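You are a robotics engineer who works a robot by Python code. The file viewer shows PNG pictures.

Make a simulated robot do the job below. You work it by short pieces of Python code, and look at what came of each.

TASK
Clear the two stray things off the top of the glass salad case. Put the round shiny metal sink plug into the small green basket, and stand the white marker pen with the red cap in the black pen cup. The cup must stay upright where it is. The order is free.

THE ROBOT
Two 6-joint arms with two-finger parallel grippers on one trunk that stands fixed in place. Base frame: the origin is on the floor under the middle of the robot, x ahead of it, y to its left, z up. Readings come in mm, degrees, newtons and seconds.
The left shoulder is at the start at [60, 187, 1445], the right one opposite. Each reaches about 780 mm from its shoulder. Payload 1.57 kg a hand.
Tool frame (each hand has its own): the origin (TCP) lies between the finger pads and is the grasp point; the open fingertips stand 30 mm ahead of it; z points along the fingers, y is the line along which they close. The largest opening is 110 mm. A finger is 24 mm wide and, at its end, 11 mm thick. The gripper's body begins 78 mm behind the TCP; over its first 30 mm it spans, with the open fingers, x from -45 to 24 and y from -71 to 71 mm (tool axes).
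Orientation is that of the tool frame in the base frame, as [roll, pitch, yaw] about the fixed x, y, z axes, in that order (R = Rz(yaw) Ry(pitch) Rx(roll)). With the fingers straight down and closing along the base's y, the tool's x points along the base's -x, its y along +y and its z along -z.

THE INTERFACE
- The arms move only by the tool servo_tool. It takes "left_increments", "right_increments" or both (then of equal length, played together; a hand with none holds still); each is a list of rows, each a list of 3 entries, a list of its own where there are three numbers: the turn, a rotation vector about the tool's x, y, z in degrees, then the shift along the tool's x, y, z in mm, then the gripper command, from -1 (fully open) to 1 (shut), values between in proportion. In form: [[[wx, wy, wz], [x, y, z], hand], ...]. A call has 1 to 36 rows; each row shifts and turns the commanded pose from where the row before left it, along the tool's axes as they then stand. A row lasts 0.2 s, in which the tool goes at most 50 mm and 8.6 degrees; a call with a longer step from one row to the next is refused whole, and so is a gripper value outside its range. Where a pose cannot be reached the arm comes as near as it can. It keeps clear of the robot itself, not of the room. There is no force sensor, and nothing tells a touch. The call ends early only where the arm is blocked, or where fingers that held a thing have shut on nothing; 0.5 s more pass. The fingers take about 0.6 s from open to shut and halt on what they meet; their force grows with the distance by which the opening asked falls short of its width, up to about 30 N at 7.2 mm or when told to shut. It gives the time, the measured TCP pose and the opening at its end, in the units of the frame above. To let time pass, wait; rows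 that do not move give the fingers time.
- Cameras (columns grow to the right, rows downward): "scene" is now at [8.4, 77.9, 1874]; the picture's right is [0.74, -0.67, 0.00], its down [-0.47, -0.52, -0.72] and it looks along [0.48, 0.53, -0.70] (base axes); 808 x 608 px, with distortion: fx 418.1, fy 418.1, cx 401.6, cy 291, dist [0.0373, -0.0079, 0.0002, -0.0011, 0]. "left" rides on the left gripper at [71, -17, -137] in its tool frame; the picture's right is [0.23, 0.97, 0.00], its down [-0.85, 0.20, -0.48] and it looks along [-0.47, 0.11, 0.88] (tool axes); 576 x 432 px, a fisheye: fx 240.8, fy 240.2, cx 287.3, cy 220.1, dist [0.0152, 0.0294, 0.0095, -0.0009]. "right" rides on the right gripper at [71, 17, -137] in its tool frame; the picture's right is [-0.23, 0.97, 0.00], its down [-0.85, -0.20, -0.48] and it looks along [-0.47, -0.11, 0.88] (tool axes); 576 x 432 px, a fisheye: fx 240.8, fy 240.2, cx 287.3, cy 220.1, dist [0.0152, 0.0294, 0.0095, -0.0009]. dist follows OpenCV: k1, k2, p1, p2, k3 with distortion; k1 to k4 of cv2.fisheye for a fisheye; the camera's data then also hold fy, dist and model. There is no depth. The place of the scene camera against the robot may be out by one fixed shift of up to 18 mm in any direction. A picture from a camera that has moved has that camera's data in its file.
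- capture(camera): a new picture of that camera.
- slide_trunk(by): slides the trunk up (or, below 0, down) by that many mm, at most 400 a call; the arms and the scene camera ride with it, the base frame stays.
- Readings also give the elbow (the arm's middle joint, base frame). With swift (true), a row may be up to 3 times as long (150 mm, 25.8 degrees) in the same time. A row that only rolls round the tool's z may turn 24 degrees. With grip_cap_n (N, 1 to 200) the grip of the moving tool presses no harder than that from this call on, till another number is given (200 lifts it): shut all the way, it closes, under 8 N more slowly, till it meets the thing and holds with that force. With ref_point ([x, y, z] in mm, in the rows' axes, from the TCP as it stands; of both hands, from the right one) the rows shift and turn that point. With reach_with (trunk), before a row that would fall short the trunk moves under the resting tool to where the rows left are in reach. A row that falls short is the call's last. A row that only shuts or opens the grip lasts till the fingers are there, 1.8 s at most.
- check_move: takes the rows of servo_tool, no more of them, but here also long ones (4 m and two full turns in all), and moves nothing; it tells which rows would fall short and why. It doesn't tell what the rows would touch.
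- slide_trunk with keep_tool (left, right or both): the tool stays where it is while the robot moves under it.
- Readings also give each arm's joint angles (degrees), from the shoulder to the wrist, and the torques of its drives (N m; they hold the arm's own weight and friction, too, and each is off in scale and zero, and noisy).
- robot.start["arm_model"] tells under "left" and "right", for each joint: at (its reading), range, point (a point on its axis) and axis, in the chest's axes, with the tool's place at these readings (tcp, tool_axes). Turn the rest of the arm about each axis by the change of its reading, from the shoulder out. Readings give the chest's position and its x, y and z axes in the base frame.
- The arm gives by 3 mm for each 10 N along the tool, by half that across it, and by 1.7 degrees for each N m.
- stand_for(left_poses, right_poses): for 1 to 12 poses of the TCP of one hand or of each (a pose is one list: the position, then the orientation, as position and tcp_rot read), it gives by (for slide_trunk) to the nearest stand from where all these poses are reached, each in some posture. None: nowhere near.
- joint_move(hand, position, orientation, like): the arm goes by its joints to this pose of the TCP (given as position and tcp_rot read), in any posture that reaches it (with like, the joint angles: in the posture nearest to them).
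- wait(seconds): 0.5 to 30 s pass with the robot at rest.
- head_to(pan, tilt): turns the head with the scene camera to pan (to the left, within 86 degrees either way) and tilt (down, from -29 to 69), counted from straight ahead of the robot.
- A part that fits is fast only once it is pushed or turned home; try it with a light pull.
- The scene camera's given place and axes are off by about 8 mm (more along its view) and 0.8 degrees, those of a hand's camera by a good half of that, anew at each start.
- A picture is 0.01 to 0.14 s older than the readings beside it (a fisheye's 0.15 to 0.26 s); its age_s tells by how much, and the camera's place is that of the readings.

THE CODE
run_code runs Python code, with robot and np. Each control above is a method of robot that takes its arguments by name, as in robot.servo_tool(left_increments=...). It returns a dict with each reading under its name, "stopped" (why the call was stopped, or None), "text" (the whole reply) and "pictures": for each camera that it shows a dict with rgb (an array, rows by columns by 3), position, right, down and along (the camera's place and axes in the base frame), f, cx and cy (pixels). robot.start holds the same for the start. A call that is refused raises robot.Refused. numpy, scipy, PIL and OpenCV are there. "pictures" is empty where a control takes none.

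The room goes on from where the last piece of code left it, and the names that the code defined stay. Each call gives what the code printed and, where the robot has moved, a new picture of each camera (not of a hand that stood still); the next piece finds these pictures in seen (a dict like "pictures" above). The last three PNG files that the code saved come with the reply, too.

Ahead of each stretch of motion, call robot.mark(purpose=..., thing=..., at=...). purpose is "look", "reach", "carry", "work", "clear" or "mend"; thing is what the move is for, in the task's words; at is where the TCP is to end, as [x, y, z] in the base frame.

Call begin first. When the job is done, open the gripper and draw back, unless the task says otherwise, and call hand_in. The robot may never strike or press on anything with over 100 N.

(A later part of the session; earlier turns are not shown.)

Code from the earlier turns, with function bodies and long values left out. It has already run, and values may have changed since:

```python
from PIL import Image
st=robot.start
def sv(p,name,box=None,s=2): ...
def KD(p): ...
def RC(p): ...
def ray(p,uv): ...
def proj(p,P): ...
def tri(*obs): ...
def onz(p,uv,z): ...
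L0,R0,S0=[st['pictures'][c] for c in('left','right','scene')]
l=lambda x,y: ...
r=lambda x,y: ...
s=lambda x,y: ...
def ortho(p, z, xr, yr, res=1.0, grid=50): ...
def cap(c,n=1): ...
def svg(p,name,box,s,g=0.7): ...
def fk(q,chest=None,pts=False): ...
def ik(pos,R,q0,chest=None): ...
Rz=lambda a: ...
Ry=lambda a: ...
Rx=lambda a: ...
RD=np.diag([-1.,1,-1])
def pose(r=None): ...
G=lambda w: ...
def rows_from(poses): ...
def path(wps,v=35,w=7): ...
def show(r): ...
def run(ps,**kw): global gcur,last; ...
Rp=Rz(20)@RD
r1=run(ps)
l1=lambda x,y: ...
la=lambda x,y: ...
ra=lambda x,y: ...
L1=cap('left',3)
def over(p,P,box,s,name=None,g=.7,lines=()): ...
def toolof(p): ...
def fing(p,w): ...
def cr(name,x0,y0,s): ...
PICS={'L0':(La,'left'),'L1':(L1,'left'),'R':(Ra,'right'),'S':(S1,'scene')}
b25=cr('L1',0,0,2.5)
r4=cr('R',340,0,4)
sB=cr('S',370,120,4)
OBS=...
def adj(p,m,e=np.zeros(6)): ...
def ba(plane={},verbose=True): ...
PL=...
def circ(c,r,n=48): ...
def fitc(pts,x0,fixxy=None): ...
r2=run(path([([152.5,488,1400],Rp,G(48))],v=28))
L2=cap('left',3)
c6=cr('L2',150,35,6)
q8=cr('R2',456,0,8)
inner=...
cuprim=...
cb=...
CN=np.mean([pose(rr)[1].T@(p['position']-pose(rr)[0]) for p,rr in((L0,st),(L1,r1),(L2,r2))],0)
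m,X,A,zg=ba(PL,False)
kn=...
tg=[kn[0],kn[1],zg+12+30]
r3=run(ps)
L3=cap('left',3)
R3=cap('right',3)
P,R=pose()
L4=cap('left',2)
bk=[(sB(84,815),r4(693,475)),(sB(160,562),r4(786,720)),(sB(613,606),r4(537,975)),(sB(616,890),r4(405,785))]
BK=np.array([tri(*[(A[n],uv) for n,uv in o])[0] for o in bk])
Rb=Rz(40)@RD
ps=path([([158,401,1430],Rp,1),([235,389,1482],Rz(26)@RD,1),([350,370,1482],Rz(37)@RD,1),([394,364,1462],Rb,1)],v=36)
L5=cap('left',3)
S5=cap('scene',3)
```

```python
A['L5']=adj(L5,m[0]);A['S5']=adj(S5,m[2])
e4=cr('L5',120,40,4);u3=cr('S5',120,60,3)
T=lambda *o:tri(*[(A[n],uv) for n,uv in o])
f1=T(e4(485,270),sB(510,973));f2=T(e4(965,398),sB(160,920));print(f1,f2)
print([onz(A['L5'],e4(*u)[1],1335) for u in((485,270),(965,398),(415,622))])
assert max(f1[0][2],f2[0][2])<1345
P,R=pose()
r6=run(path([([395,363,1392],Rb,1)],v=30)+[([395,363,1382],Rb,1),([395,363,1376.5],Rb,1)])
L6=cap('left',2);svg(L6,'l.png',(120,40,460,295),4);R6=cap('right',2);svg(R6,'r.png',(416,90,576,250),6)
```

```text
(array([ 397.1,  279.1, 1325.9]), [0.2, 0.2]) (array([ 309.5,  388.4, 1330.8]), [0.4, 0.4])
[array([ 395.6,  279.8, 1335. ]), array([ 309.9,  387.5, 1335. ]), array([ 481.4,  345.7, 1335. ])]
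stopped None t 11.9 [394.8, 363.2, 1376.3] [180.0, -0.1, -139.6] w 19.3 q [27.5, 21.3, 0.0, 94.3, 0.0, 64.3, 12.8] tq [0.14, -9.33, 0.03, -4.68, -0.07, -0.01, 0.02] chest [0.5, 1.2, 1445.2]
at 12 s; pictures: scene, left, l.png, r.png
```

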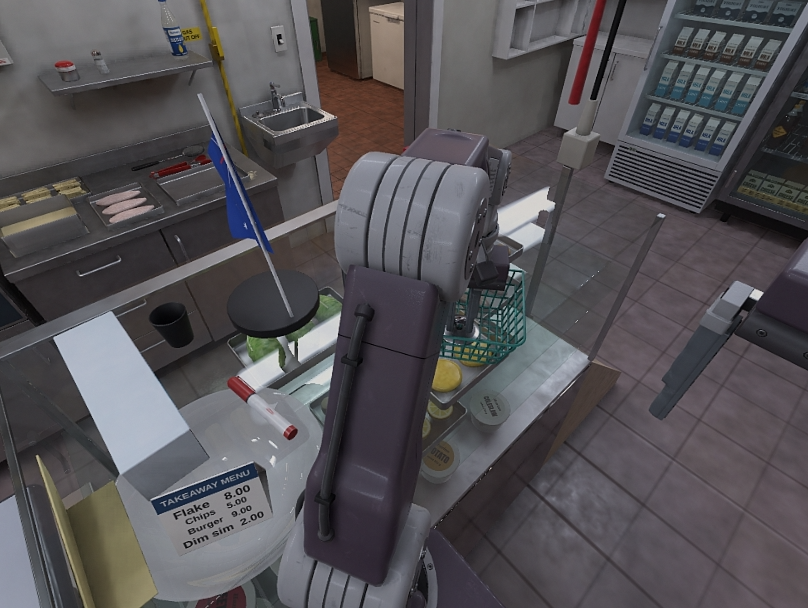

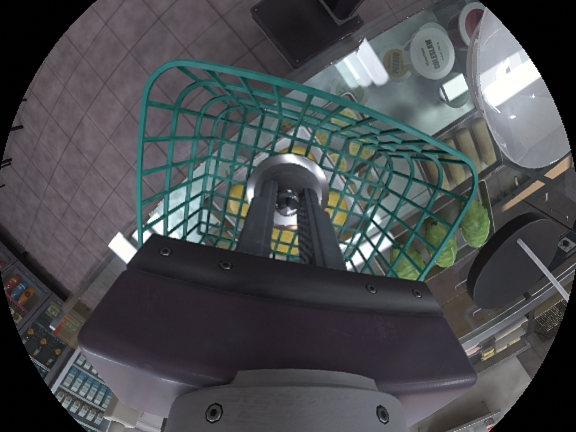

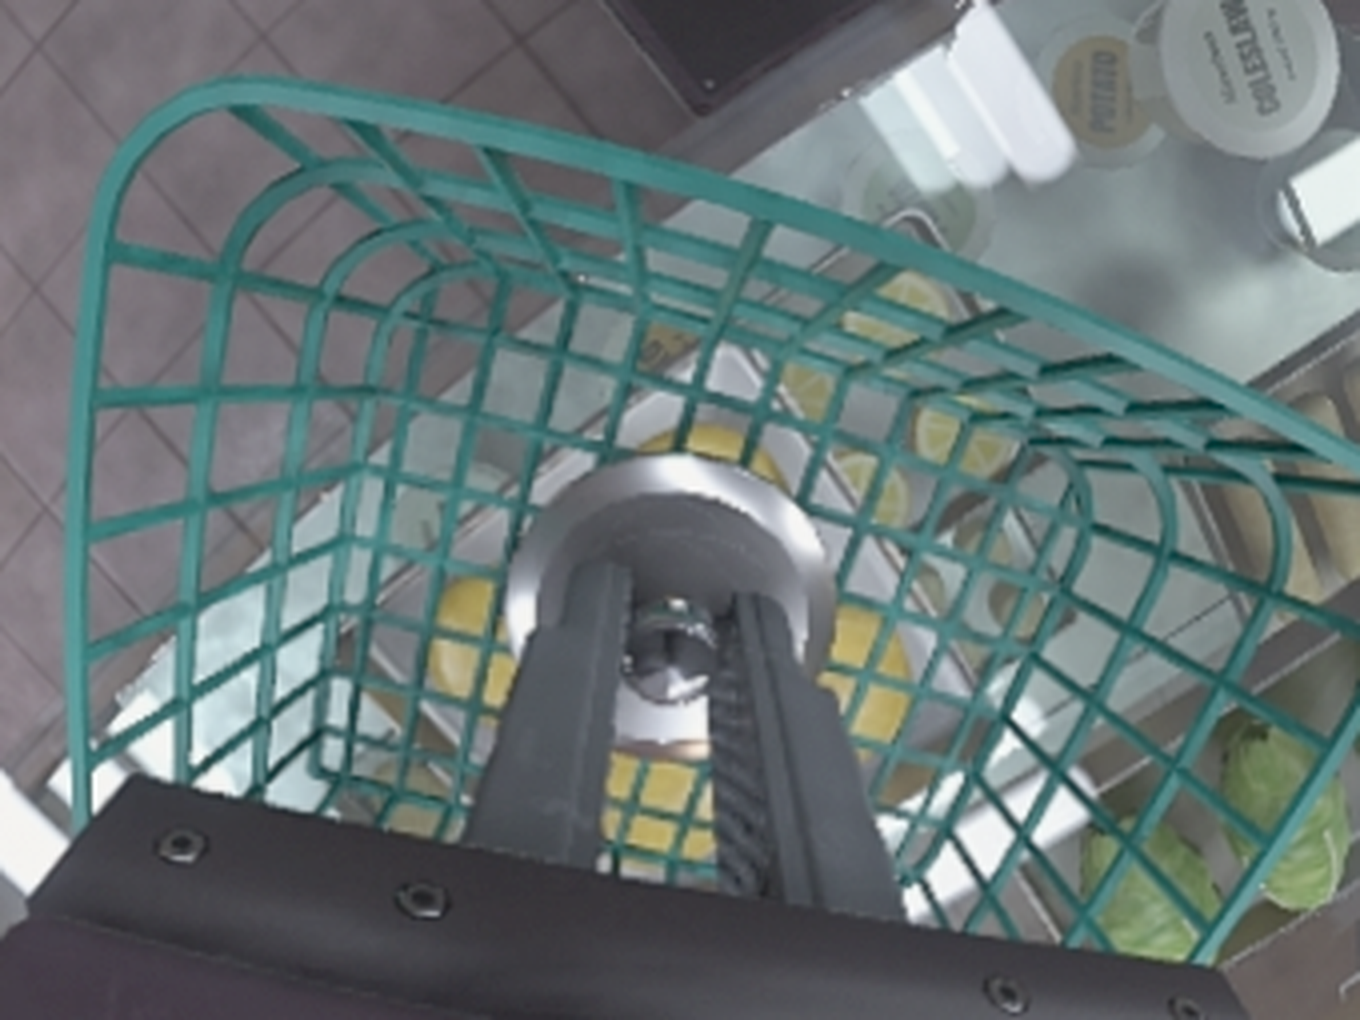

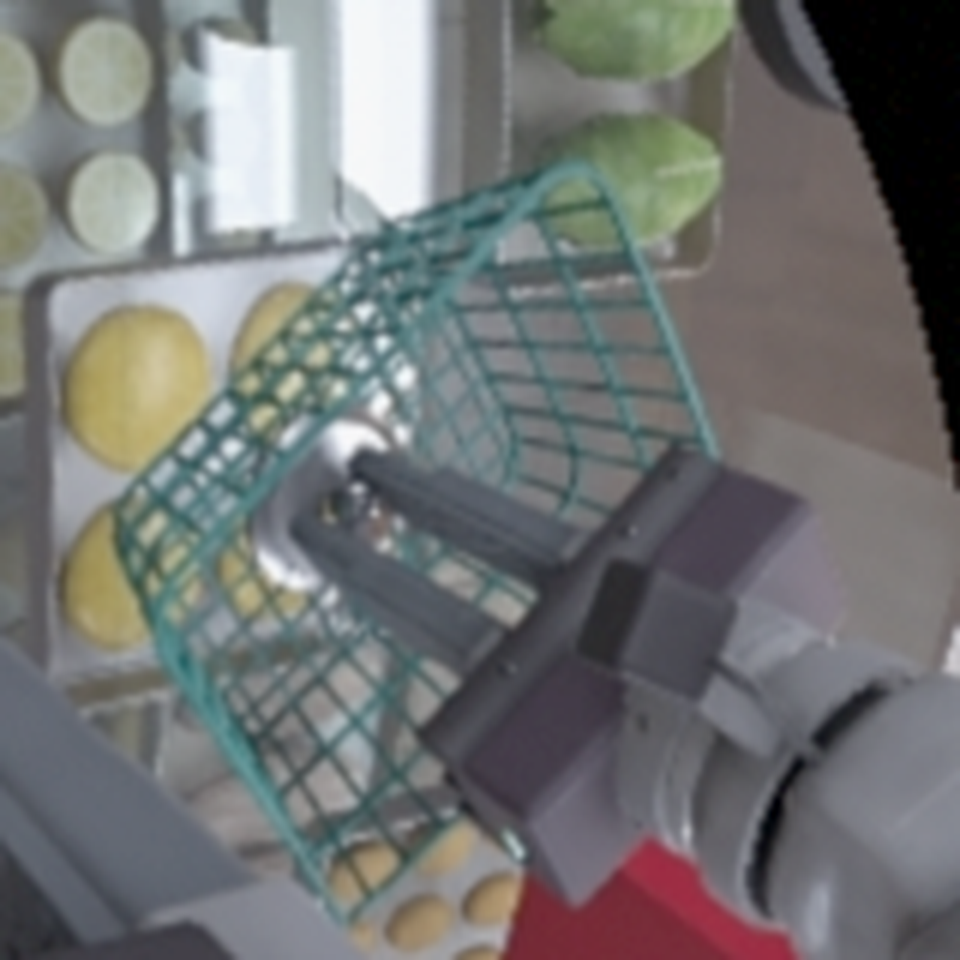

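```python
A['R6']=adj(R6,m[1]);A['R3']=adj(R3,m[1]);A['L3']=adj(L3,m[0])
def boxl(P,R,x,y,z):
    o=[]
    for zz in z:o.append(P+np.array([[x[0],y[0],zz],[x[1],y[0],zz],[x[1],y[1],zz],[x[0],y[1],zz],[x[0],y[0],zz]])@R.T)
    for xx in x:
        for yy in y:o.append(P+np.array([[xx,yy,z[0]],[xx,yy,z[1]]])@R.T)
    return o
P,R=pose(r6);a=over(A['R6'],[],(436,140,576,260),6,lines=boxl(P,R,(-45,24),(-55,55),(-78,-108))+boxl(P,R,(-12,12),(9.6,20.6),(30,10))+boxl(P,R,(-12,12),(-9.6,-20.6),(30,10)))
P,R=pose(r3);b=over(A['R3'],[],(456,10,536,82),10,lines=boxl(P,R,(-12,12),(-24,-35),(30,10)))
Image.fromarray(np.hstack([a,b])).save('o.png')
svg(L5,'l.png',(426,30,576,350),5)
Image.fromarray(np.hstack([over(S5,[],(140,290,310,450),6),over(L3,[],(290,20,576,260),4)])).save('s.png')
```

```text
at 12 s; pictures: o.png, l.png
```

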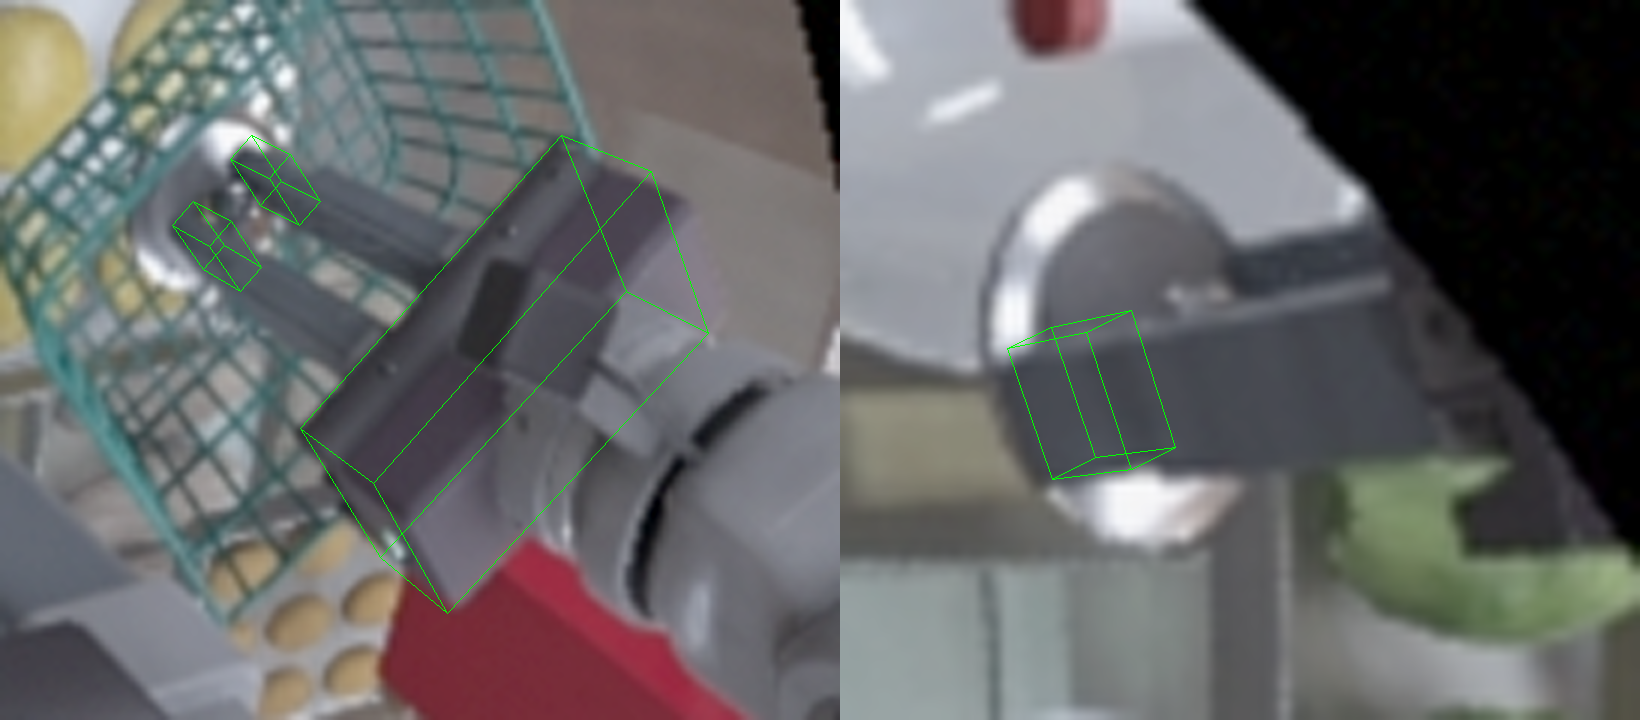

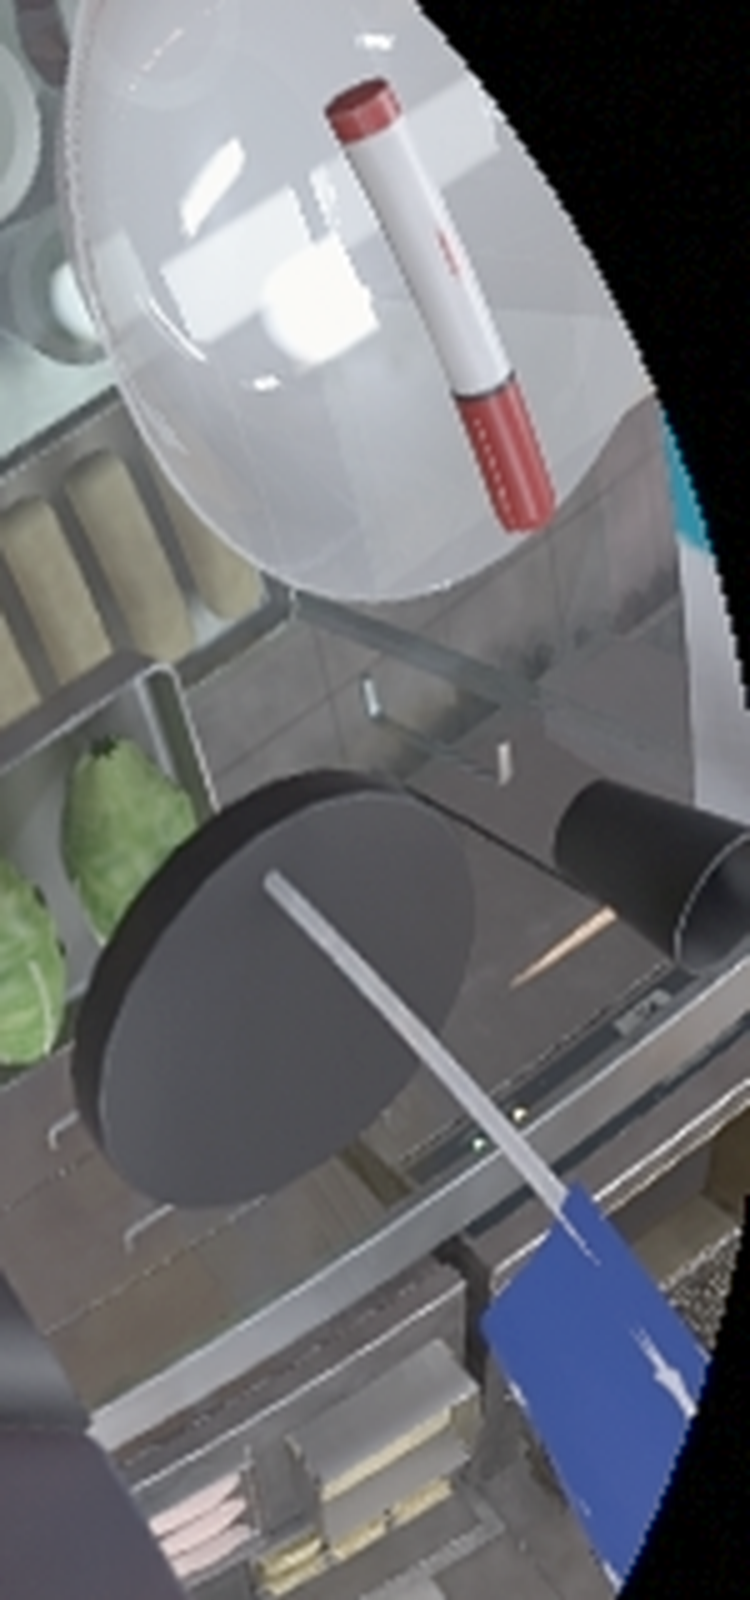

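```python
PICS['L5']=(L5,'left');PICS['S5']=(S5,'scene');PICS['L3']=(L3,'left')
e5=cr('L5',426,30,5);d1=lambda x,y:('L3',(x,y))
OBS['tail']+=[e5(364,111),u3(511,1118)]
OBS['join']+=[e5(485,386),u3(393,1013)]
OBS['rod']+=[e5(273,880),u3(513,768)]
m,X,A,zg=ba(PL)
o,d=ray(A['S5'],u3(237,104)[1]);o1,da=ray(A['L5'],e5(273,880)[1]);_,db=ray(A['L5'],e5(563,1205)[1]);n=np.cross(da,db)
print('pole top',o+d*((o1-o)@n)/(d@n))
print('flag corners',T(e5(578,1185),u3(460,580)),T(e5(483,1322),u3(336,532)))
Image.fromarray(np.hstack([over(S5,[],(140,290,310,450),6),over(L3,[],(290,20,576,260),4)])).save('s3.png')
```

```text
cost 26.390682993175936 glass 1330.6029011566147 1.923738048547163
[[-0.24  0.85 -3.46 -0.29 -0.21  0.11]
 [-0.54 -1.91  9.1   0.02 -0.24 -0.17]
 [ 3.93  4.1  13.69  0.73 -0.21 -0.13]]
[[ 0.31  0.23  0.16  0.02 -0.08  0.04]
 [ 0.4   0.26  0.44  0.02  0.01 -0.05]
 [ 0.03  0.01 -0.2  -0.01 -0.   -0.  ]
 [-0.09  0.22 -0.03  0.05  0.02 -0.  ]
 [-1.   -0.5  -0.31 -0.06  0.06 -0.  ]
 [-0.04 -0.04 -0.01 -0.01  0.01  0.01]
 [ 0.17 -0.19  0.03 -0.02 -0.04  0.01]
 [ 0.1   0.02 -0.01  0.01 -0.01  0.  ]
 [-0.05 -0.03 -0.06 -0.02  0.02  0.  ]
 [ 0.   -0.   -0.   -0.    0.   -0.  ]]
boxNR [  -0.2  432.4 1403.9] [1.  0.9 2.1] [0.7, 0.1, 0.3]
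boxFR [ -10.   698.3 1405.4] [1.3 2.7 2.9] [0.3, 0.2, 0.2]
boxFL [ -83.7  697.8 1403.2] [1.5 2.4 2.7] [0.3, 0.1, 0.2]
boxNL [ -73.8  428.7 1406.1] [1.1 1.2 2.4] [0.3, 0.2]
boxNRbot [  -1.1  432.  1330.7] [1.1 1.1 2.1] [0.1, 0.1]
menubot [  44.8  370.1 1331. ] [1.1 1.1 2.1] [0.3, 0.2]
menuTR [  35.8  343.  1410.1] [1.1 1.1 2.3] [0.2, 0.1]
menuTL [ -58.2  376.3 1414.4] [1.1 1.1 2.3] [0.1, 0.1]
yel1 [ -97.8  329.6 1332.1] [1.3 1.4 2.2] [0.4, 0.2]
yel2 [ -97.6  483.8 1332.2] [1.3 1.4 2.3] [0.2, 0.1]
lem11 [ 280.5  403.  1020. ] [2.6 1.9 5.4] [0.3, 0.4, 0.2]
lem21 [ 349.5  401.8 1021.9] [3.  2.2 5.7] [0.1, 0.6, 0.5]
lem22 [ 350.1  472.1 1021.2] [2.9 2.1 5.3] [0.2, 0.3, 0.2, 0.3]
yround [ 405.8  393.  1165.8] [2.8 1.9 4.1] [0.2, 0.4, 0.4]
tail [  93.2  386.6 1339.7] [1.  0.9 1.8] [0.2, 0.1, 0.3, 0.1, 0.1, 0.2, 0.1]
join [  79.5  470.1 1340.4] [0.9 0.8 1.9] [0.3, 0.5, 0.2, 0.7, 0.1, 0.2]
tip [  71.   517.8 1340.4] [1.  1.  2.1] [0.6, 0.7, 0.5, 0.1]
plug [ 155.5  487.6 1330.2] [ 3.4  1.9 10.5] [0.2, 0.1]
knob [ 157.2  488.4 1348. ] [ 3.6  2.  10.3] [0.3, 0.2]
rod [ 201.1  560.8 1350.7] [1.  1.1 2. ] [0.3, 0.3, 0.1, 0.2]
cuptop [  49.5  655.5 1389.2] [1.1 2.2 2.5] [0.6, 0.4, 0.3, 0.5]
raf1 [ 560.1  676.7 1330.3] [3.5 3.7 2.2] [0.6, 0.5]
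raf2 [ 560.9  514.9 1330.8] [3.4 2.9 2.2] [0.4, 0.3]
raf3 [ 562.   515.6 1492.1] [5.3 5.2 3.6] [0.1, 0.1]
raf4 [ 636.9  507.9 1498.8] [6.8 5.8 4. ] [0.0, 0.0]
raf5 [ 647.8  514.6 1330.8] [4.2 3.2 2.2] [0.9, 0.5]
led [-381.1 1773.1  773.2] [14.6 44.1 31.1] [0.0, 0.0]
knob2 [ 153.7  402.2 1353.4] [1.1 0.9 2.1] [0.1, 0.2]
plug2 [ 152.8  403.1 1330.8] [1.1 1.  2.3] [0.1, 0.2]
pole top [ 201.77  665.94 1673.96]
flag corners (array([ 205.8,  576.5, 1471.7]), [0.1, 0.1]) (array([ 194. ,  712.1, 1429.4]), [2.9, 2.9])
at 12 s; pictures: none, as the robot has not moved
```

```python
u=X['tip']-X['tail'];u[2]=0;u/=np.linalg.norm(u);yawm=np.degrees(np.arctan2(u[1],u[0]));tail=(X['tail']+X['join']+X['tip'])/3;tail=tail+u*((X['tail']-tail)@u-4)
RT=lambda yaw,t:Rz(yaw)@Ry(t)@RD
Rg=RT(yawm,30);C=tail+110*u;C[2]=1334;Pg=C-Rg@np.array([-12,0,30.]);print(yawm,tail,Pg,ik(Pg,Rg,[90,35,0,80,4,94,7]))
go=G(44);P,R=pose()
robot.mark(purpose='clear',thing='round shiny metal sink plug',at=[392,363,1455])
run([(P,R,go)])
r7=run(path([([393,363,1455],Rb,go)],v=36))
L7=cap('left',1);svg(L7,'l2.png',(120,40,460,295),3)
ps=path([([330,370,1480],RT(52,0),go),([215,395,1480],RT(73,6),go),([110,455,1455],RT(93,20),go),(Pg+[0,0,42],Rg,go)],v=42,w=7.5)
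print(robot.check_move(left_increments=rows_from(ps))['text'],len(ps))
robot.mark(purpose='reach',thing='white marker pen with the red cap',at=Pg.round(1).tolist())
r8_=run(ps)
L8=cap('left',3);A['L8']=adj(L8,m[0])
over(A['L8'],[tail+s_*u for s_ in(0,8,88.6,110,137)],(160,20,440,290),4,'l.png')
```

```text
99.60824134297526 [  94.    382.67 1340.18] [  74.87  495.67 1365.98] (array([90.8, 34.5,  0. , 82.4,  4.4, 92.8,  7.9]), 0.0)
stopped None t 12.8 [395.0, 363.4, 1376.3] [179.6, -0.3, -139.6] w 44.1 q [27.3, 21.6, 0.0, 93.9, -0.5, 64.7, 13.3] tq [0.42, -8.64, 0.0, -4.95, -0.03, 0.09, -0.05] chest [0.4, 1.2, 1445.2]
stopped None t 14.0 [393.3, 362.5, 1457.0] [-179.7, 0.1, -140.1] w 44.1 q [27.8, 17.8, 0.0, 81.2, 0.1, 80.9, 12.1] tq [-0.21, -8.19, 0.02, -5.16, -0.03, 0.12, 0.03] chest [0.4, 1.1, 1445.2]
every row is in reach 11
stopped None t 16.6 [70.6, 495.6, 1404.6] [-179.6, -29.9, -80.4] w 44.1 q [91.3, 30.9, 0.0, 79.5, 4.6, 99.1, 7.9] tq [-0.22, -9.68, -0.02, -4.49, 0.03, 0.79, 0.02] chest [-1.7, 4.2, 1445.1]
at 17 s; pictures: scene, left, l2.png, l.png
```

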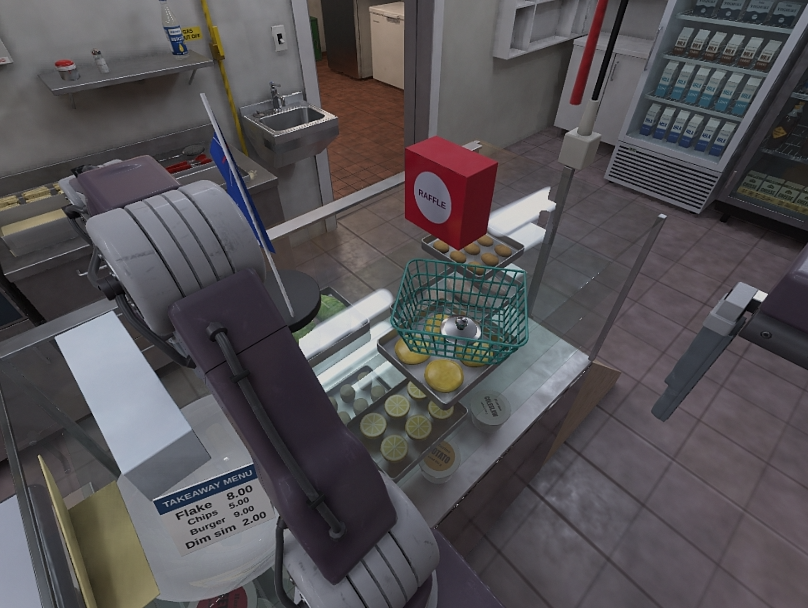

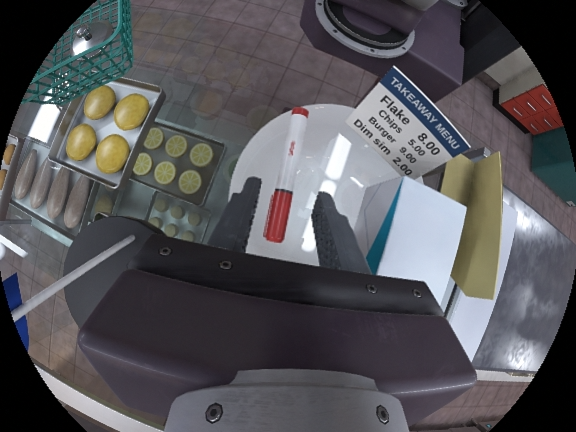

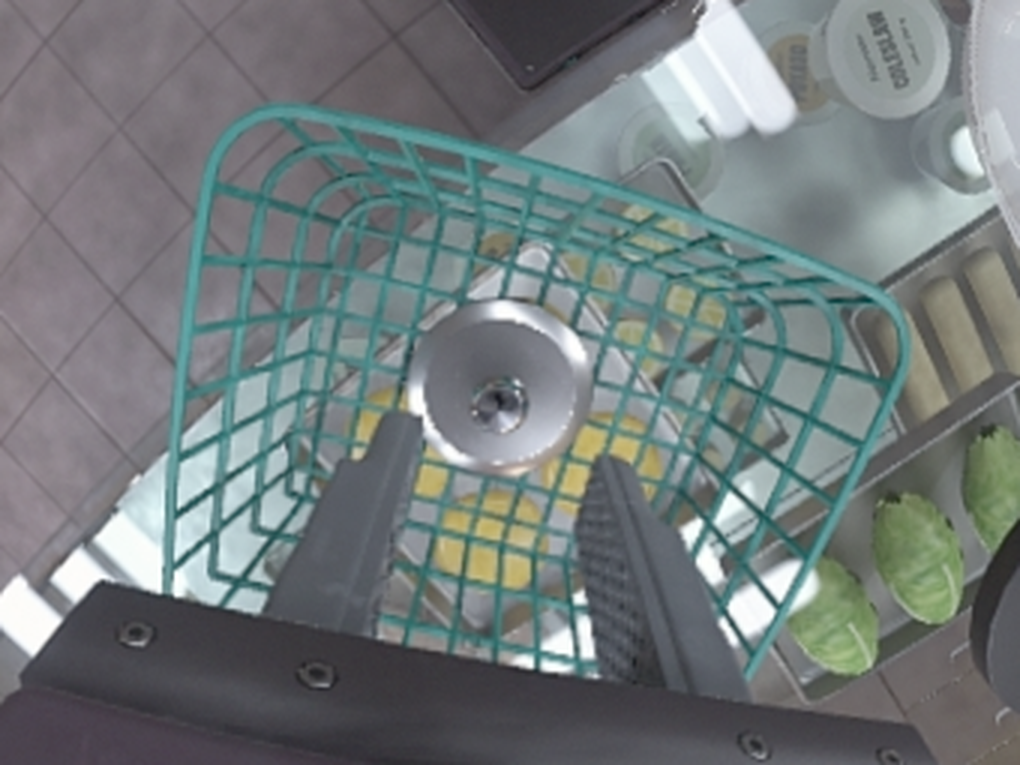

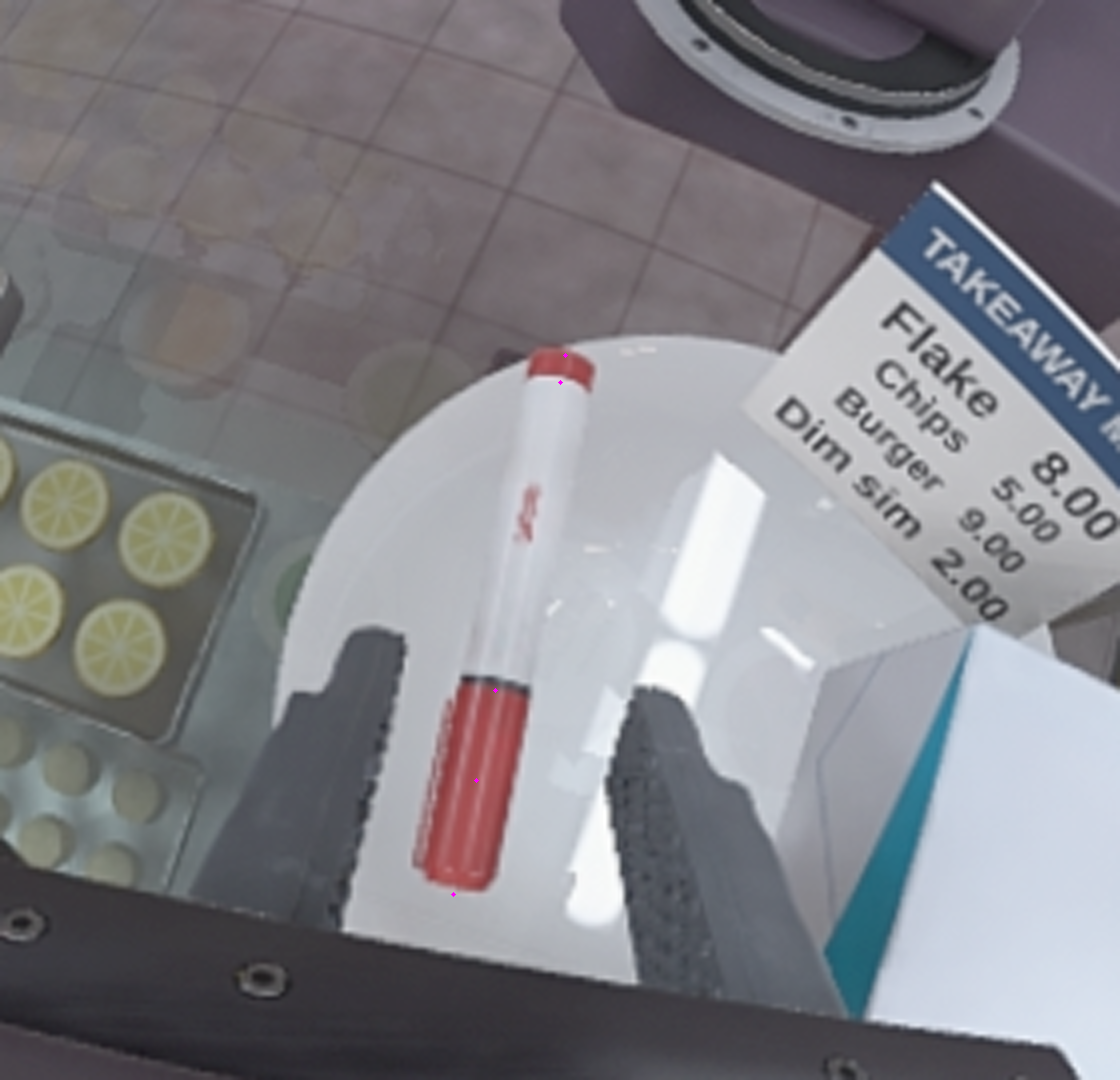

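```python
L8=cap('left',3);print(toolof(L8)[0],toolof(seen['left'])[0],toolof(A['L8'])[0],toolof(L7)[0],r7['left_position'],toolof(L3)[0],toolof(L4)[0],toolof(L6)[0])
S8=cap('scene',1);print(S8['position'],S5['position'],S0['position'])
PICS['L8']=(L8,'left');PICS.pop('L3');g4=cr('L8',160,20,4)
OBS['tail']+=[g4(562,367)];OBS['join']+=[g4(495,686)];OBS['tip']+=[g4(455,889)]
OBS['menuTR']+=[g4(935,182)];OBS['menubot']+=[g4(742,404)];OBS['boxNR']+=[g4(974,624)];OBS['boxNRbot']+=[g4(822,670)];OBS['lem11']+=[g4(165,538)];OBS['lem21']+=[g4(65,504)]
m,X,A,zg=ba(PL)
```

```text
[  73.57  494.25 1403.32] [  73.57  494.25 1403.32] [  74.06  496.25 1406.65] [ 392.94  362.79 1455.76] [393.3, 362.5, 1457.0] [ 155.06  402.11 1373.24] [ 154.91  402.24 1373.71] [ 395.34  362.52 1376.11]
[   7.9   80.6 1873.9] [  10.6   77.9 1874. ] [   8.4   77.9 1874. ]
cost 35.436397303536786 glass 1331.210797855136 1.671914252137853
[[-1.05  1.19 -3.81 -0.24 -0.02  0.16]
 [-0.11 -2.05  8.25 -0.01 -0.29 -0.19]
 [ 5.34  4.47 13.6   0.76 -0.32 -0.07]]
[[ 0.56 -0.17  0.01 -0.   -0.09  0.05]
 [ 0.51  0.12  0.13  0.02 -0.01 -0.03]
 [ 0.04  0.02 -0.21 -0.02 -0.   -0.01]
 [-0.05  0.16 -0.05  0.04  0.01 -0.01]
 [-1.16 -0.55 -0.36 -0.07  0.07 -0.  ]
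 [-0.05 -0.03  0.   -0.    0.01  0.01]
 [ 0.16 -0.18  0.03 -0.01 -0.04  0.01]
 [ 0.24  0.   -0.23 -0.   -0.05 -0.  ]
 [-0.06  0.   -0.05 -0.01  0.02  0.01]
 [-0.38  0.62  0.81 -0.02  0.03 -0.05]]
boxNR [  -0.1  432.2 1403.5] [0.8 0.7 1.6] [0.8, 0.2, 0.5, 0.3]
boxFR [ -10.1  698.1 1406.2] [1.2 2.6 2.7] [0.3, 0.3, 0.2]
boxFL [ -83.8  697.4 1404.2] [1.4 2.2 2.4] [0.2, 0.1, 0.1]
boxNL [ -73.8  428.3 1406.5] [0.9 1.1 2.1] [0.3, 0.2]
boxNRbot [  -0.6  431.5 1331.1] [0.8 0.9 1.8] [0.6, 0.4, 1.1]
menubot [  44.9  370.2 1331.6] [0.8 0.9 1.9] [0.3, 0.2, 0.0]
menuTR [  35.7  342.7 1410.4] [0.8 0.9 1.6] [0.1, 0.4, 0.2]
menuTL [ -58.   375.9 1414.7] [0.9 1.  2. ] [0.1, 0.1]
yel1 [ -97.7  329.4 1332.4] [1.1 1.2 2. ] [0.4, 0.2]
yel2 [ -97.7  483.6 1332.7] [1.1 1.2 2. ] [0.2, 0.1]
lem11 [ 280.9  404.4 1016.5] [2.2 1.2 4.9] [0.3, 0.3, 0.2, 0.3]
lem21 [ 351.5  404.8 1015.1] [2.6 1.4 4.9] [0.7, 0.6, 0.6, 0.4]
lem22 [ 350.4  473.3 1019.3] [2.6 1.6 5.2] [0.2, 0.3, 0.2, 0.2]
yround [ 406.2  393.7 1164.6] [2.7 1.6 3.9] [0.2, 0.4, 0.4]
tail [  93.1  386.5 1340.3] [0.7 0.7 1.6] [0.1, 0.2, 0.3, 0.1, 0.1, 0.2, 0.2, 0.2]
join [  79.3  469.8 1341.2] [0.7 0.6 1.7] [0.2, 0.6, 0.2, 0.6, 0.1, 0.2, 0.3]
tip [  70.8  517.4 1341.3] [0.7 0.7 1.8] [0.5, 0.7, 0.5, 0.1, 0.3]
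plug [ 155.7  487.8 1329.6] [ 3.3  1.8 10.4] [0.2, 0.2]
knob [ 157.5  488.6 1347.3] [ 3.5  1.9 10.2] [0.2, 0.2]
rod [ 200.9  560.7 1351.3] [0.9 1.  1.8] [0.4, 0.4, 0.0, 0.2]
cuptop [  49.4  655.2 1390.1] [0.9 2.1 2.4] [0.6, 0.5, 0.3, 0.5]
raf1 [ 559.6  676.2 1330.9] [3.1 3.1 2. ] [0.6, 0.5]
raf2 [ 560.3  514.4 1331.4] [3.  2.4 1.9] [0.4, 0.3]
raf3 [ 560.2  513.7 1493.3] [5.1 4.9 3.5] [0.1, 0.1]
raf4 [ 634.6  505.9 1500.1] [6.6 5.5 3.9] [0.1, 0.1]
raf5 [ 647.1  514.1 1331.4] [3.6 2.8 1.9] [0.9, 0.6]
led [-383.2 1772.7  778.4] [14.3 43.2 29.6] [0.0, 0.0]
knob2 [ 153.5  402.1 1353.9] [0.9 0.8 2. ] [0.1, 0.2]
plug2 [ 152.5  403.  1331.3] [0.9 0.8 2.1] [0.1, 0.2]
at 17 s; pictures: none, as the robot has not moved
```

```python
P,R=pose();D=np.array([2.3,.5,-38.6])
r9=run([(P+D*k,Rg,go) for k in(.3,.7,.92,1)])
L9=cap('left',3);A['L9']=adj(L9,m[0]);print(toolof(L9)[0])
over(A['L9'],[tail+s_*u for s_ in(0,8,88.6,110,137)],(160,20,440,290),4,'l.png')
```

```text
stopped None t 17.9 [76.5, 496.6, 1367.4] [179.7, -30.1, -80.7] w 44.1 q [90.2, 34.2, 0.0, 82.6, 4.2, 93.2, 8.1] tq [0.19, -10.74, -0.02, -3.73, 0.07, 0.64, -0.02] chest [-0.7, 3.3, 1443.9]
[  77.23  498.59 1366.29]
at 18 s; pictures: scene, left, l.png
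```

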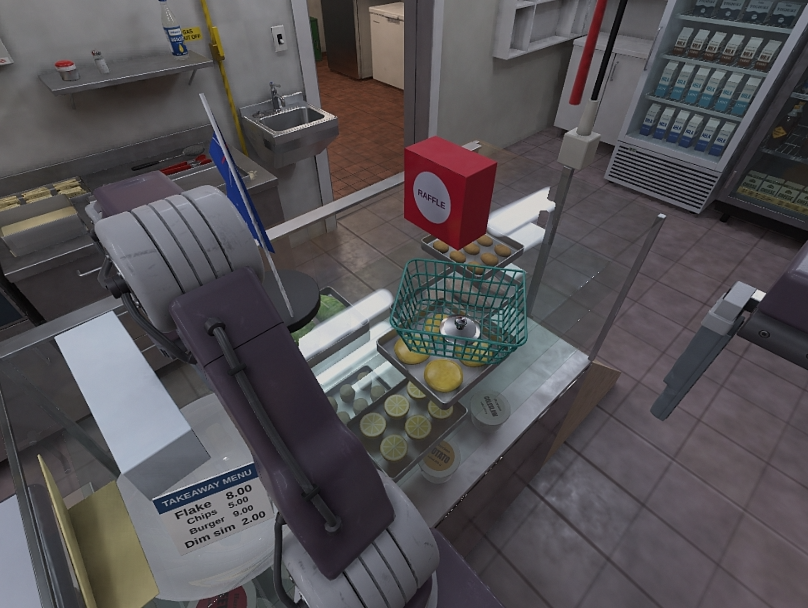

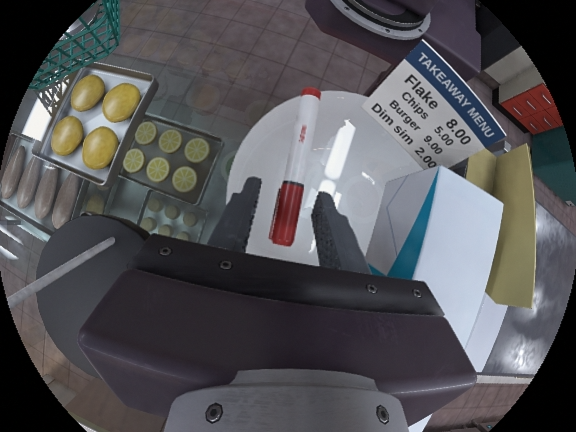

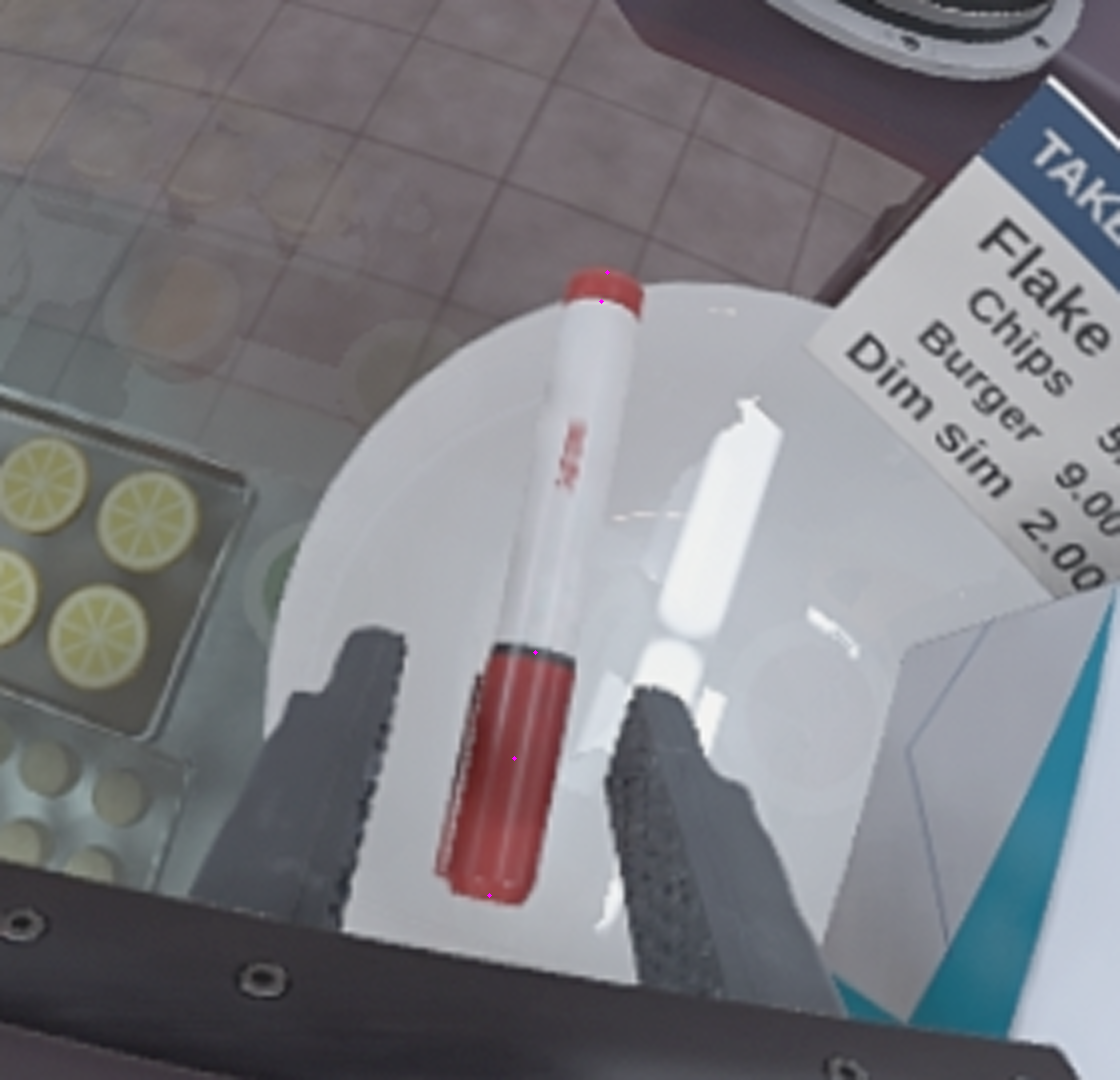

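```python
P,R=pose();Pq=P+[-.5,0,-1.5]
r10=run([(Pq,R,G(36)),(Pq,R,1.0)],grip_cap_n=22)
L10=cap('left',3);A['L10']=adj(L10,m[0]);print(toolof(L10)[0])
over(A['L10'],[tail+s_*u for s_ in(0,8,88.6,110,137)],(200,60,400,280),5,'l.png')
cuprim2=cuprim+[u3(87,776),u3(195,745),u3(160,727),u3(125,798),e5(676,940),e5(700,874),e5(700,972),e5(738,841)]
cc=fitc(cuprim2,[46,660,1385,25]);print(cc);cc=cc[0]
print(fitc(cb+[e5(555,850),e5(600,781),e5(568,810),u3(175,864),u3(220,828),u3(205,851)],[46,660,1330,20]))
```

```text
stopped None t 19.1 [75.9, 497.0, 1367.3] [-180.0, -29.8, -80.7] w 19.2 q [90.4, 33.9, 0.0, 83.1, 4.3, 92.4, 7.8] tq [0.6, -9.18, -0.04, -3.75, -0.19, 0.42, -0.02] chest [-0.5, 2.8, 1443.9]
[  75.72  496.97 1366.99]
(array([  49.5,  656.5, 1390.2,   25.3]), np.float64(3.9))
(array([  49.5,  654.8, 1331.3,   17.7]), np.float64(1.7))
at 19 s; pictures: scene, left, l.png
```

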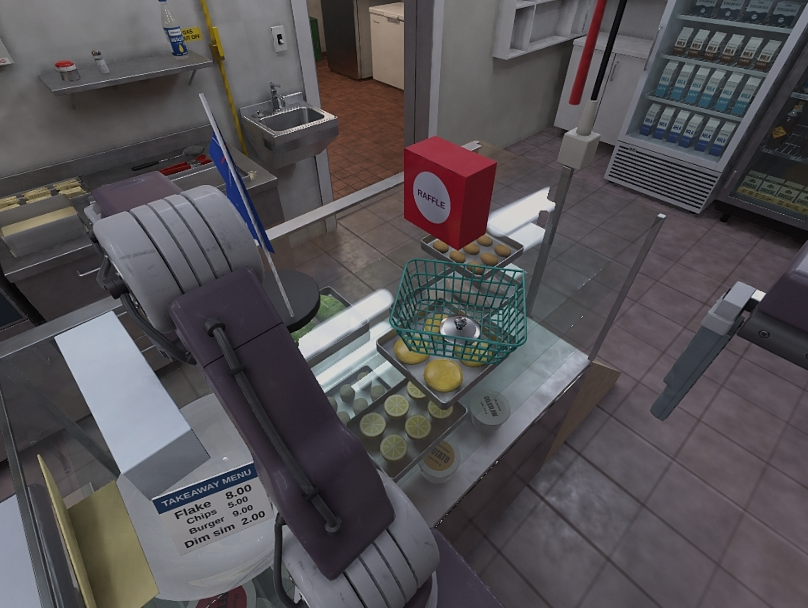

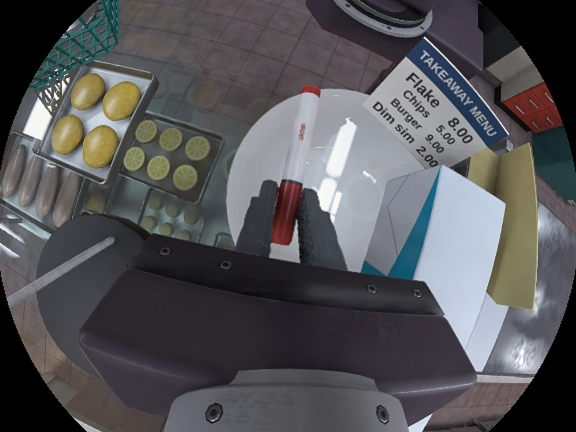

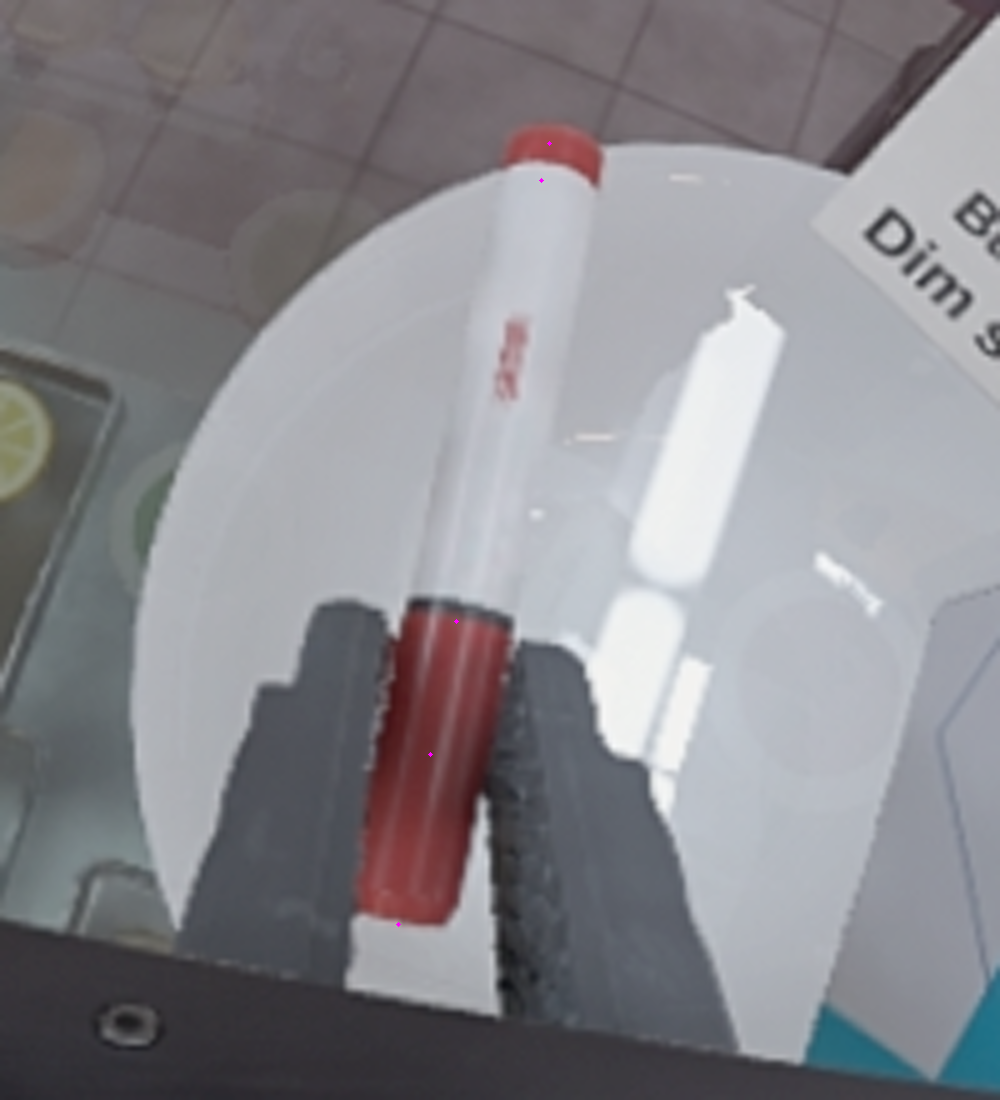

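```python
P,R=pose();tl=np.array([93.6,381.6,1341.]);tailT=R.T@(tl-P);uT=R.T@u;print(tailT,uT)
cup=np.array([49.5,655.5])
def bytail(t,yaw,tilt,g=1.0):
    Q=RT(yaw,tilt);return (np.array(t,float)-Q@tailT,Q,g)
wps=[bytail([94,384,1378],99.3,29),bytail([82,460,1408],96,5),bytail([64,565,1422],93,-25),bytail([cup[0],cup[1]-1,1414],91.3,-51)]
ps=path(wps,v=32,w=6.5)
q=r10['left_joint angles']
for p_,Q,g in ps+[bytail([cup[0],cup[1]-2,z],91.3,-51) for z in(1375,1337)]:
    q,e=ik(p_,Q,q);print(p_.round(0),(p_+Q@tailT).round(0),q,e)
ck=robot.check_move(left_increments=rows_from(ps+[bytail([cup[0],cup[1]-2,z],91.3,-51) for z in(1375,1337)]))['text'];print(ck)
if ck.startswith('every row is in reach'):
    robot.mark(purpose='carry',thing='white marker pen with the red cap',at=bytail([cup[0],cup[1]-2,1337],91.3,-51)[0].round(1).tolist())
    r11=run(ps)
    L11=cap('left',3);A['L11']=adj(L11,m[0]);P,R=toolof(L11);print(P,P+R@tailT)
    over(A['L11'],[P+R@(tailT+s_*uT) for s_ in(0,8,88.6,110,137)],(200,10,420,270),4,'l.png',lines=[circ([*cup,1390.5],25.2),circ([*cup,1331.3],17.8)])
```

```text
[88.24  1.18 80.84] [-0.87  0.01 -0.5 ]
[  76.  497. 1384.] [  94.  382. 1357.] [90.5 33.2  0.  80.1  4.3 95.9  8.1] 0.0
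[  76.  500. 1412.] [  93.  386. 1381.] [90.3 30.6  0.  77.1  4.1 99.4  8.5] 0.0
[  76.  511. 1435.] [  91.  400. 1391.] [89.7 26.7  0.  75.9  3.2 98.3  8.4] 0.0
[  75.  528. 1455.] [  88.  422. 1400.] [89.2 24.6  0.  72.9  2.3 97.2  8.2] 0.0
[  74.  546. 1472.] [  84.  447. 1405.] [88.7 23.   0.  70.3  1.3 95.3  7.8] 0.0
[  73.  560. 1487.] [  81.  469. 1410.] [88.4 20.6  0.  70.2  0.4 91.6  7.4] 0.0
[  71.  573. 1501.] [  77.  490. 1415.] [88.3 17.7  0.  71.1 -0.3 87.3  6.9] 0.0
[  69.  585. 1515.] [  74.  512. 1420.] [88.3 14.8  0.  73.  -0.9 82.1  6.3] 0.0
[  66.  596. 1526.] [  70.  535. 1423.] [88.4 11.8  0.  76.2 -1.4 75.7  5.7] 0.0
[  64.  607. 1532.] [  65.  557. 1423.] [88.6  8.6  0.  81.1 -1.9 67.7  5.1] 0.0
[  61.  617. 1533.] [  62.  579. 1419.] [88.9  5.4  0.  87.6 -2.1 58.1  4.5] 0.0
[  58.  626. 1533.] [  58.  601. 1416.] [89.4  2.5  0.  94.2 -2.2 48.1  3.9] 0.0
[  56.  635. 1533.] [  55.  623. 1414.] [ 90.    0.2   0.  100.6  -2.   37.7   3.1] 0.0
[  52.  643. 1533.] [  51.  644. 1414.] [ 90.7  -1.6   0.  106.9  -1.2  26.9   1.6] 0.0
[  51.  647. 1533.] [  50.  654. 1414.] [ 91.1  -2.3   0.  109.9  -0.3  21.4   0.4] 0.0
[  51.  646. 1494.] [  50.  654. 1375.] [ 91.1  -0.5   0.  117.   -0.6  12.5   0.6] 0.0
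[  51.  646. 1456.] [  50.  654. 1337.] [ 91.1   2.6   0.  122.8  -1.9   3.6   2. ] 0.0
every row is in reach
stopped None t 23.2 [50.6, 646.8, 1532.7] [179.6, 50.9, -88.9] w 19.2 q [90.9, -2.9, 0.0, 110.8, -1.5, 21.2, 1.5] tq [-0.18, -6.2, 0.01, -5.78, -0.1, -1.07, 0.02] chest [0.3, 0.8, 1445.8]
[  50.07  646.53 1533.2 ] [  48.22  653.24 1413.73]
at 23 s; pictures: scene, left, l.png
```

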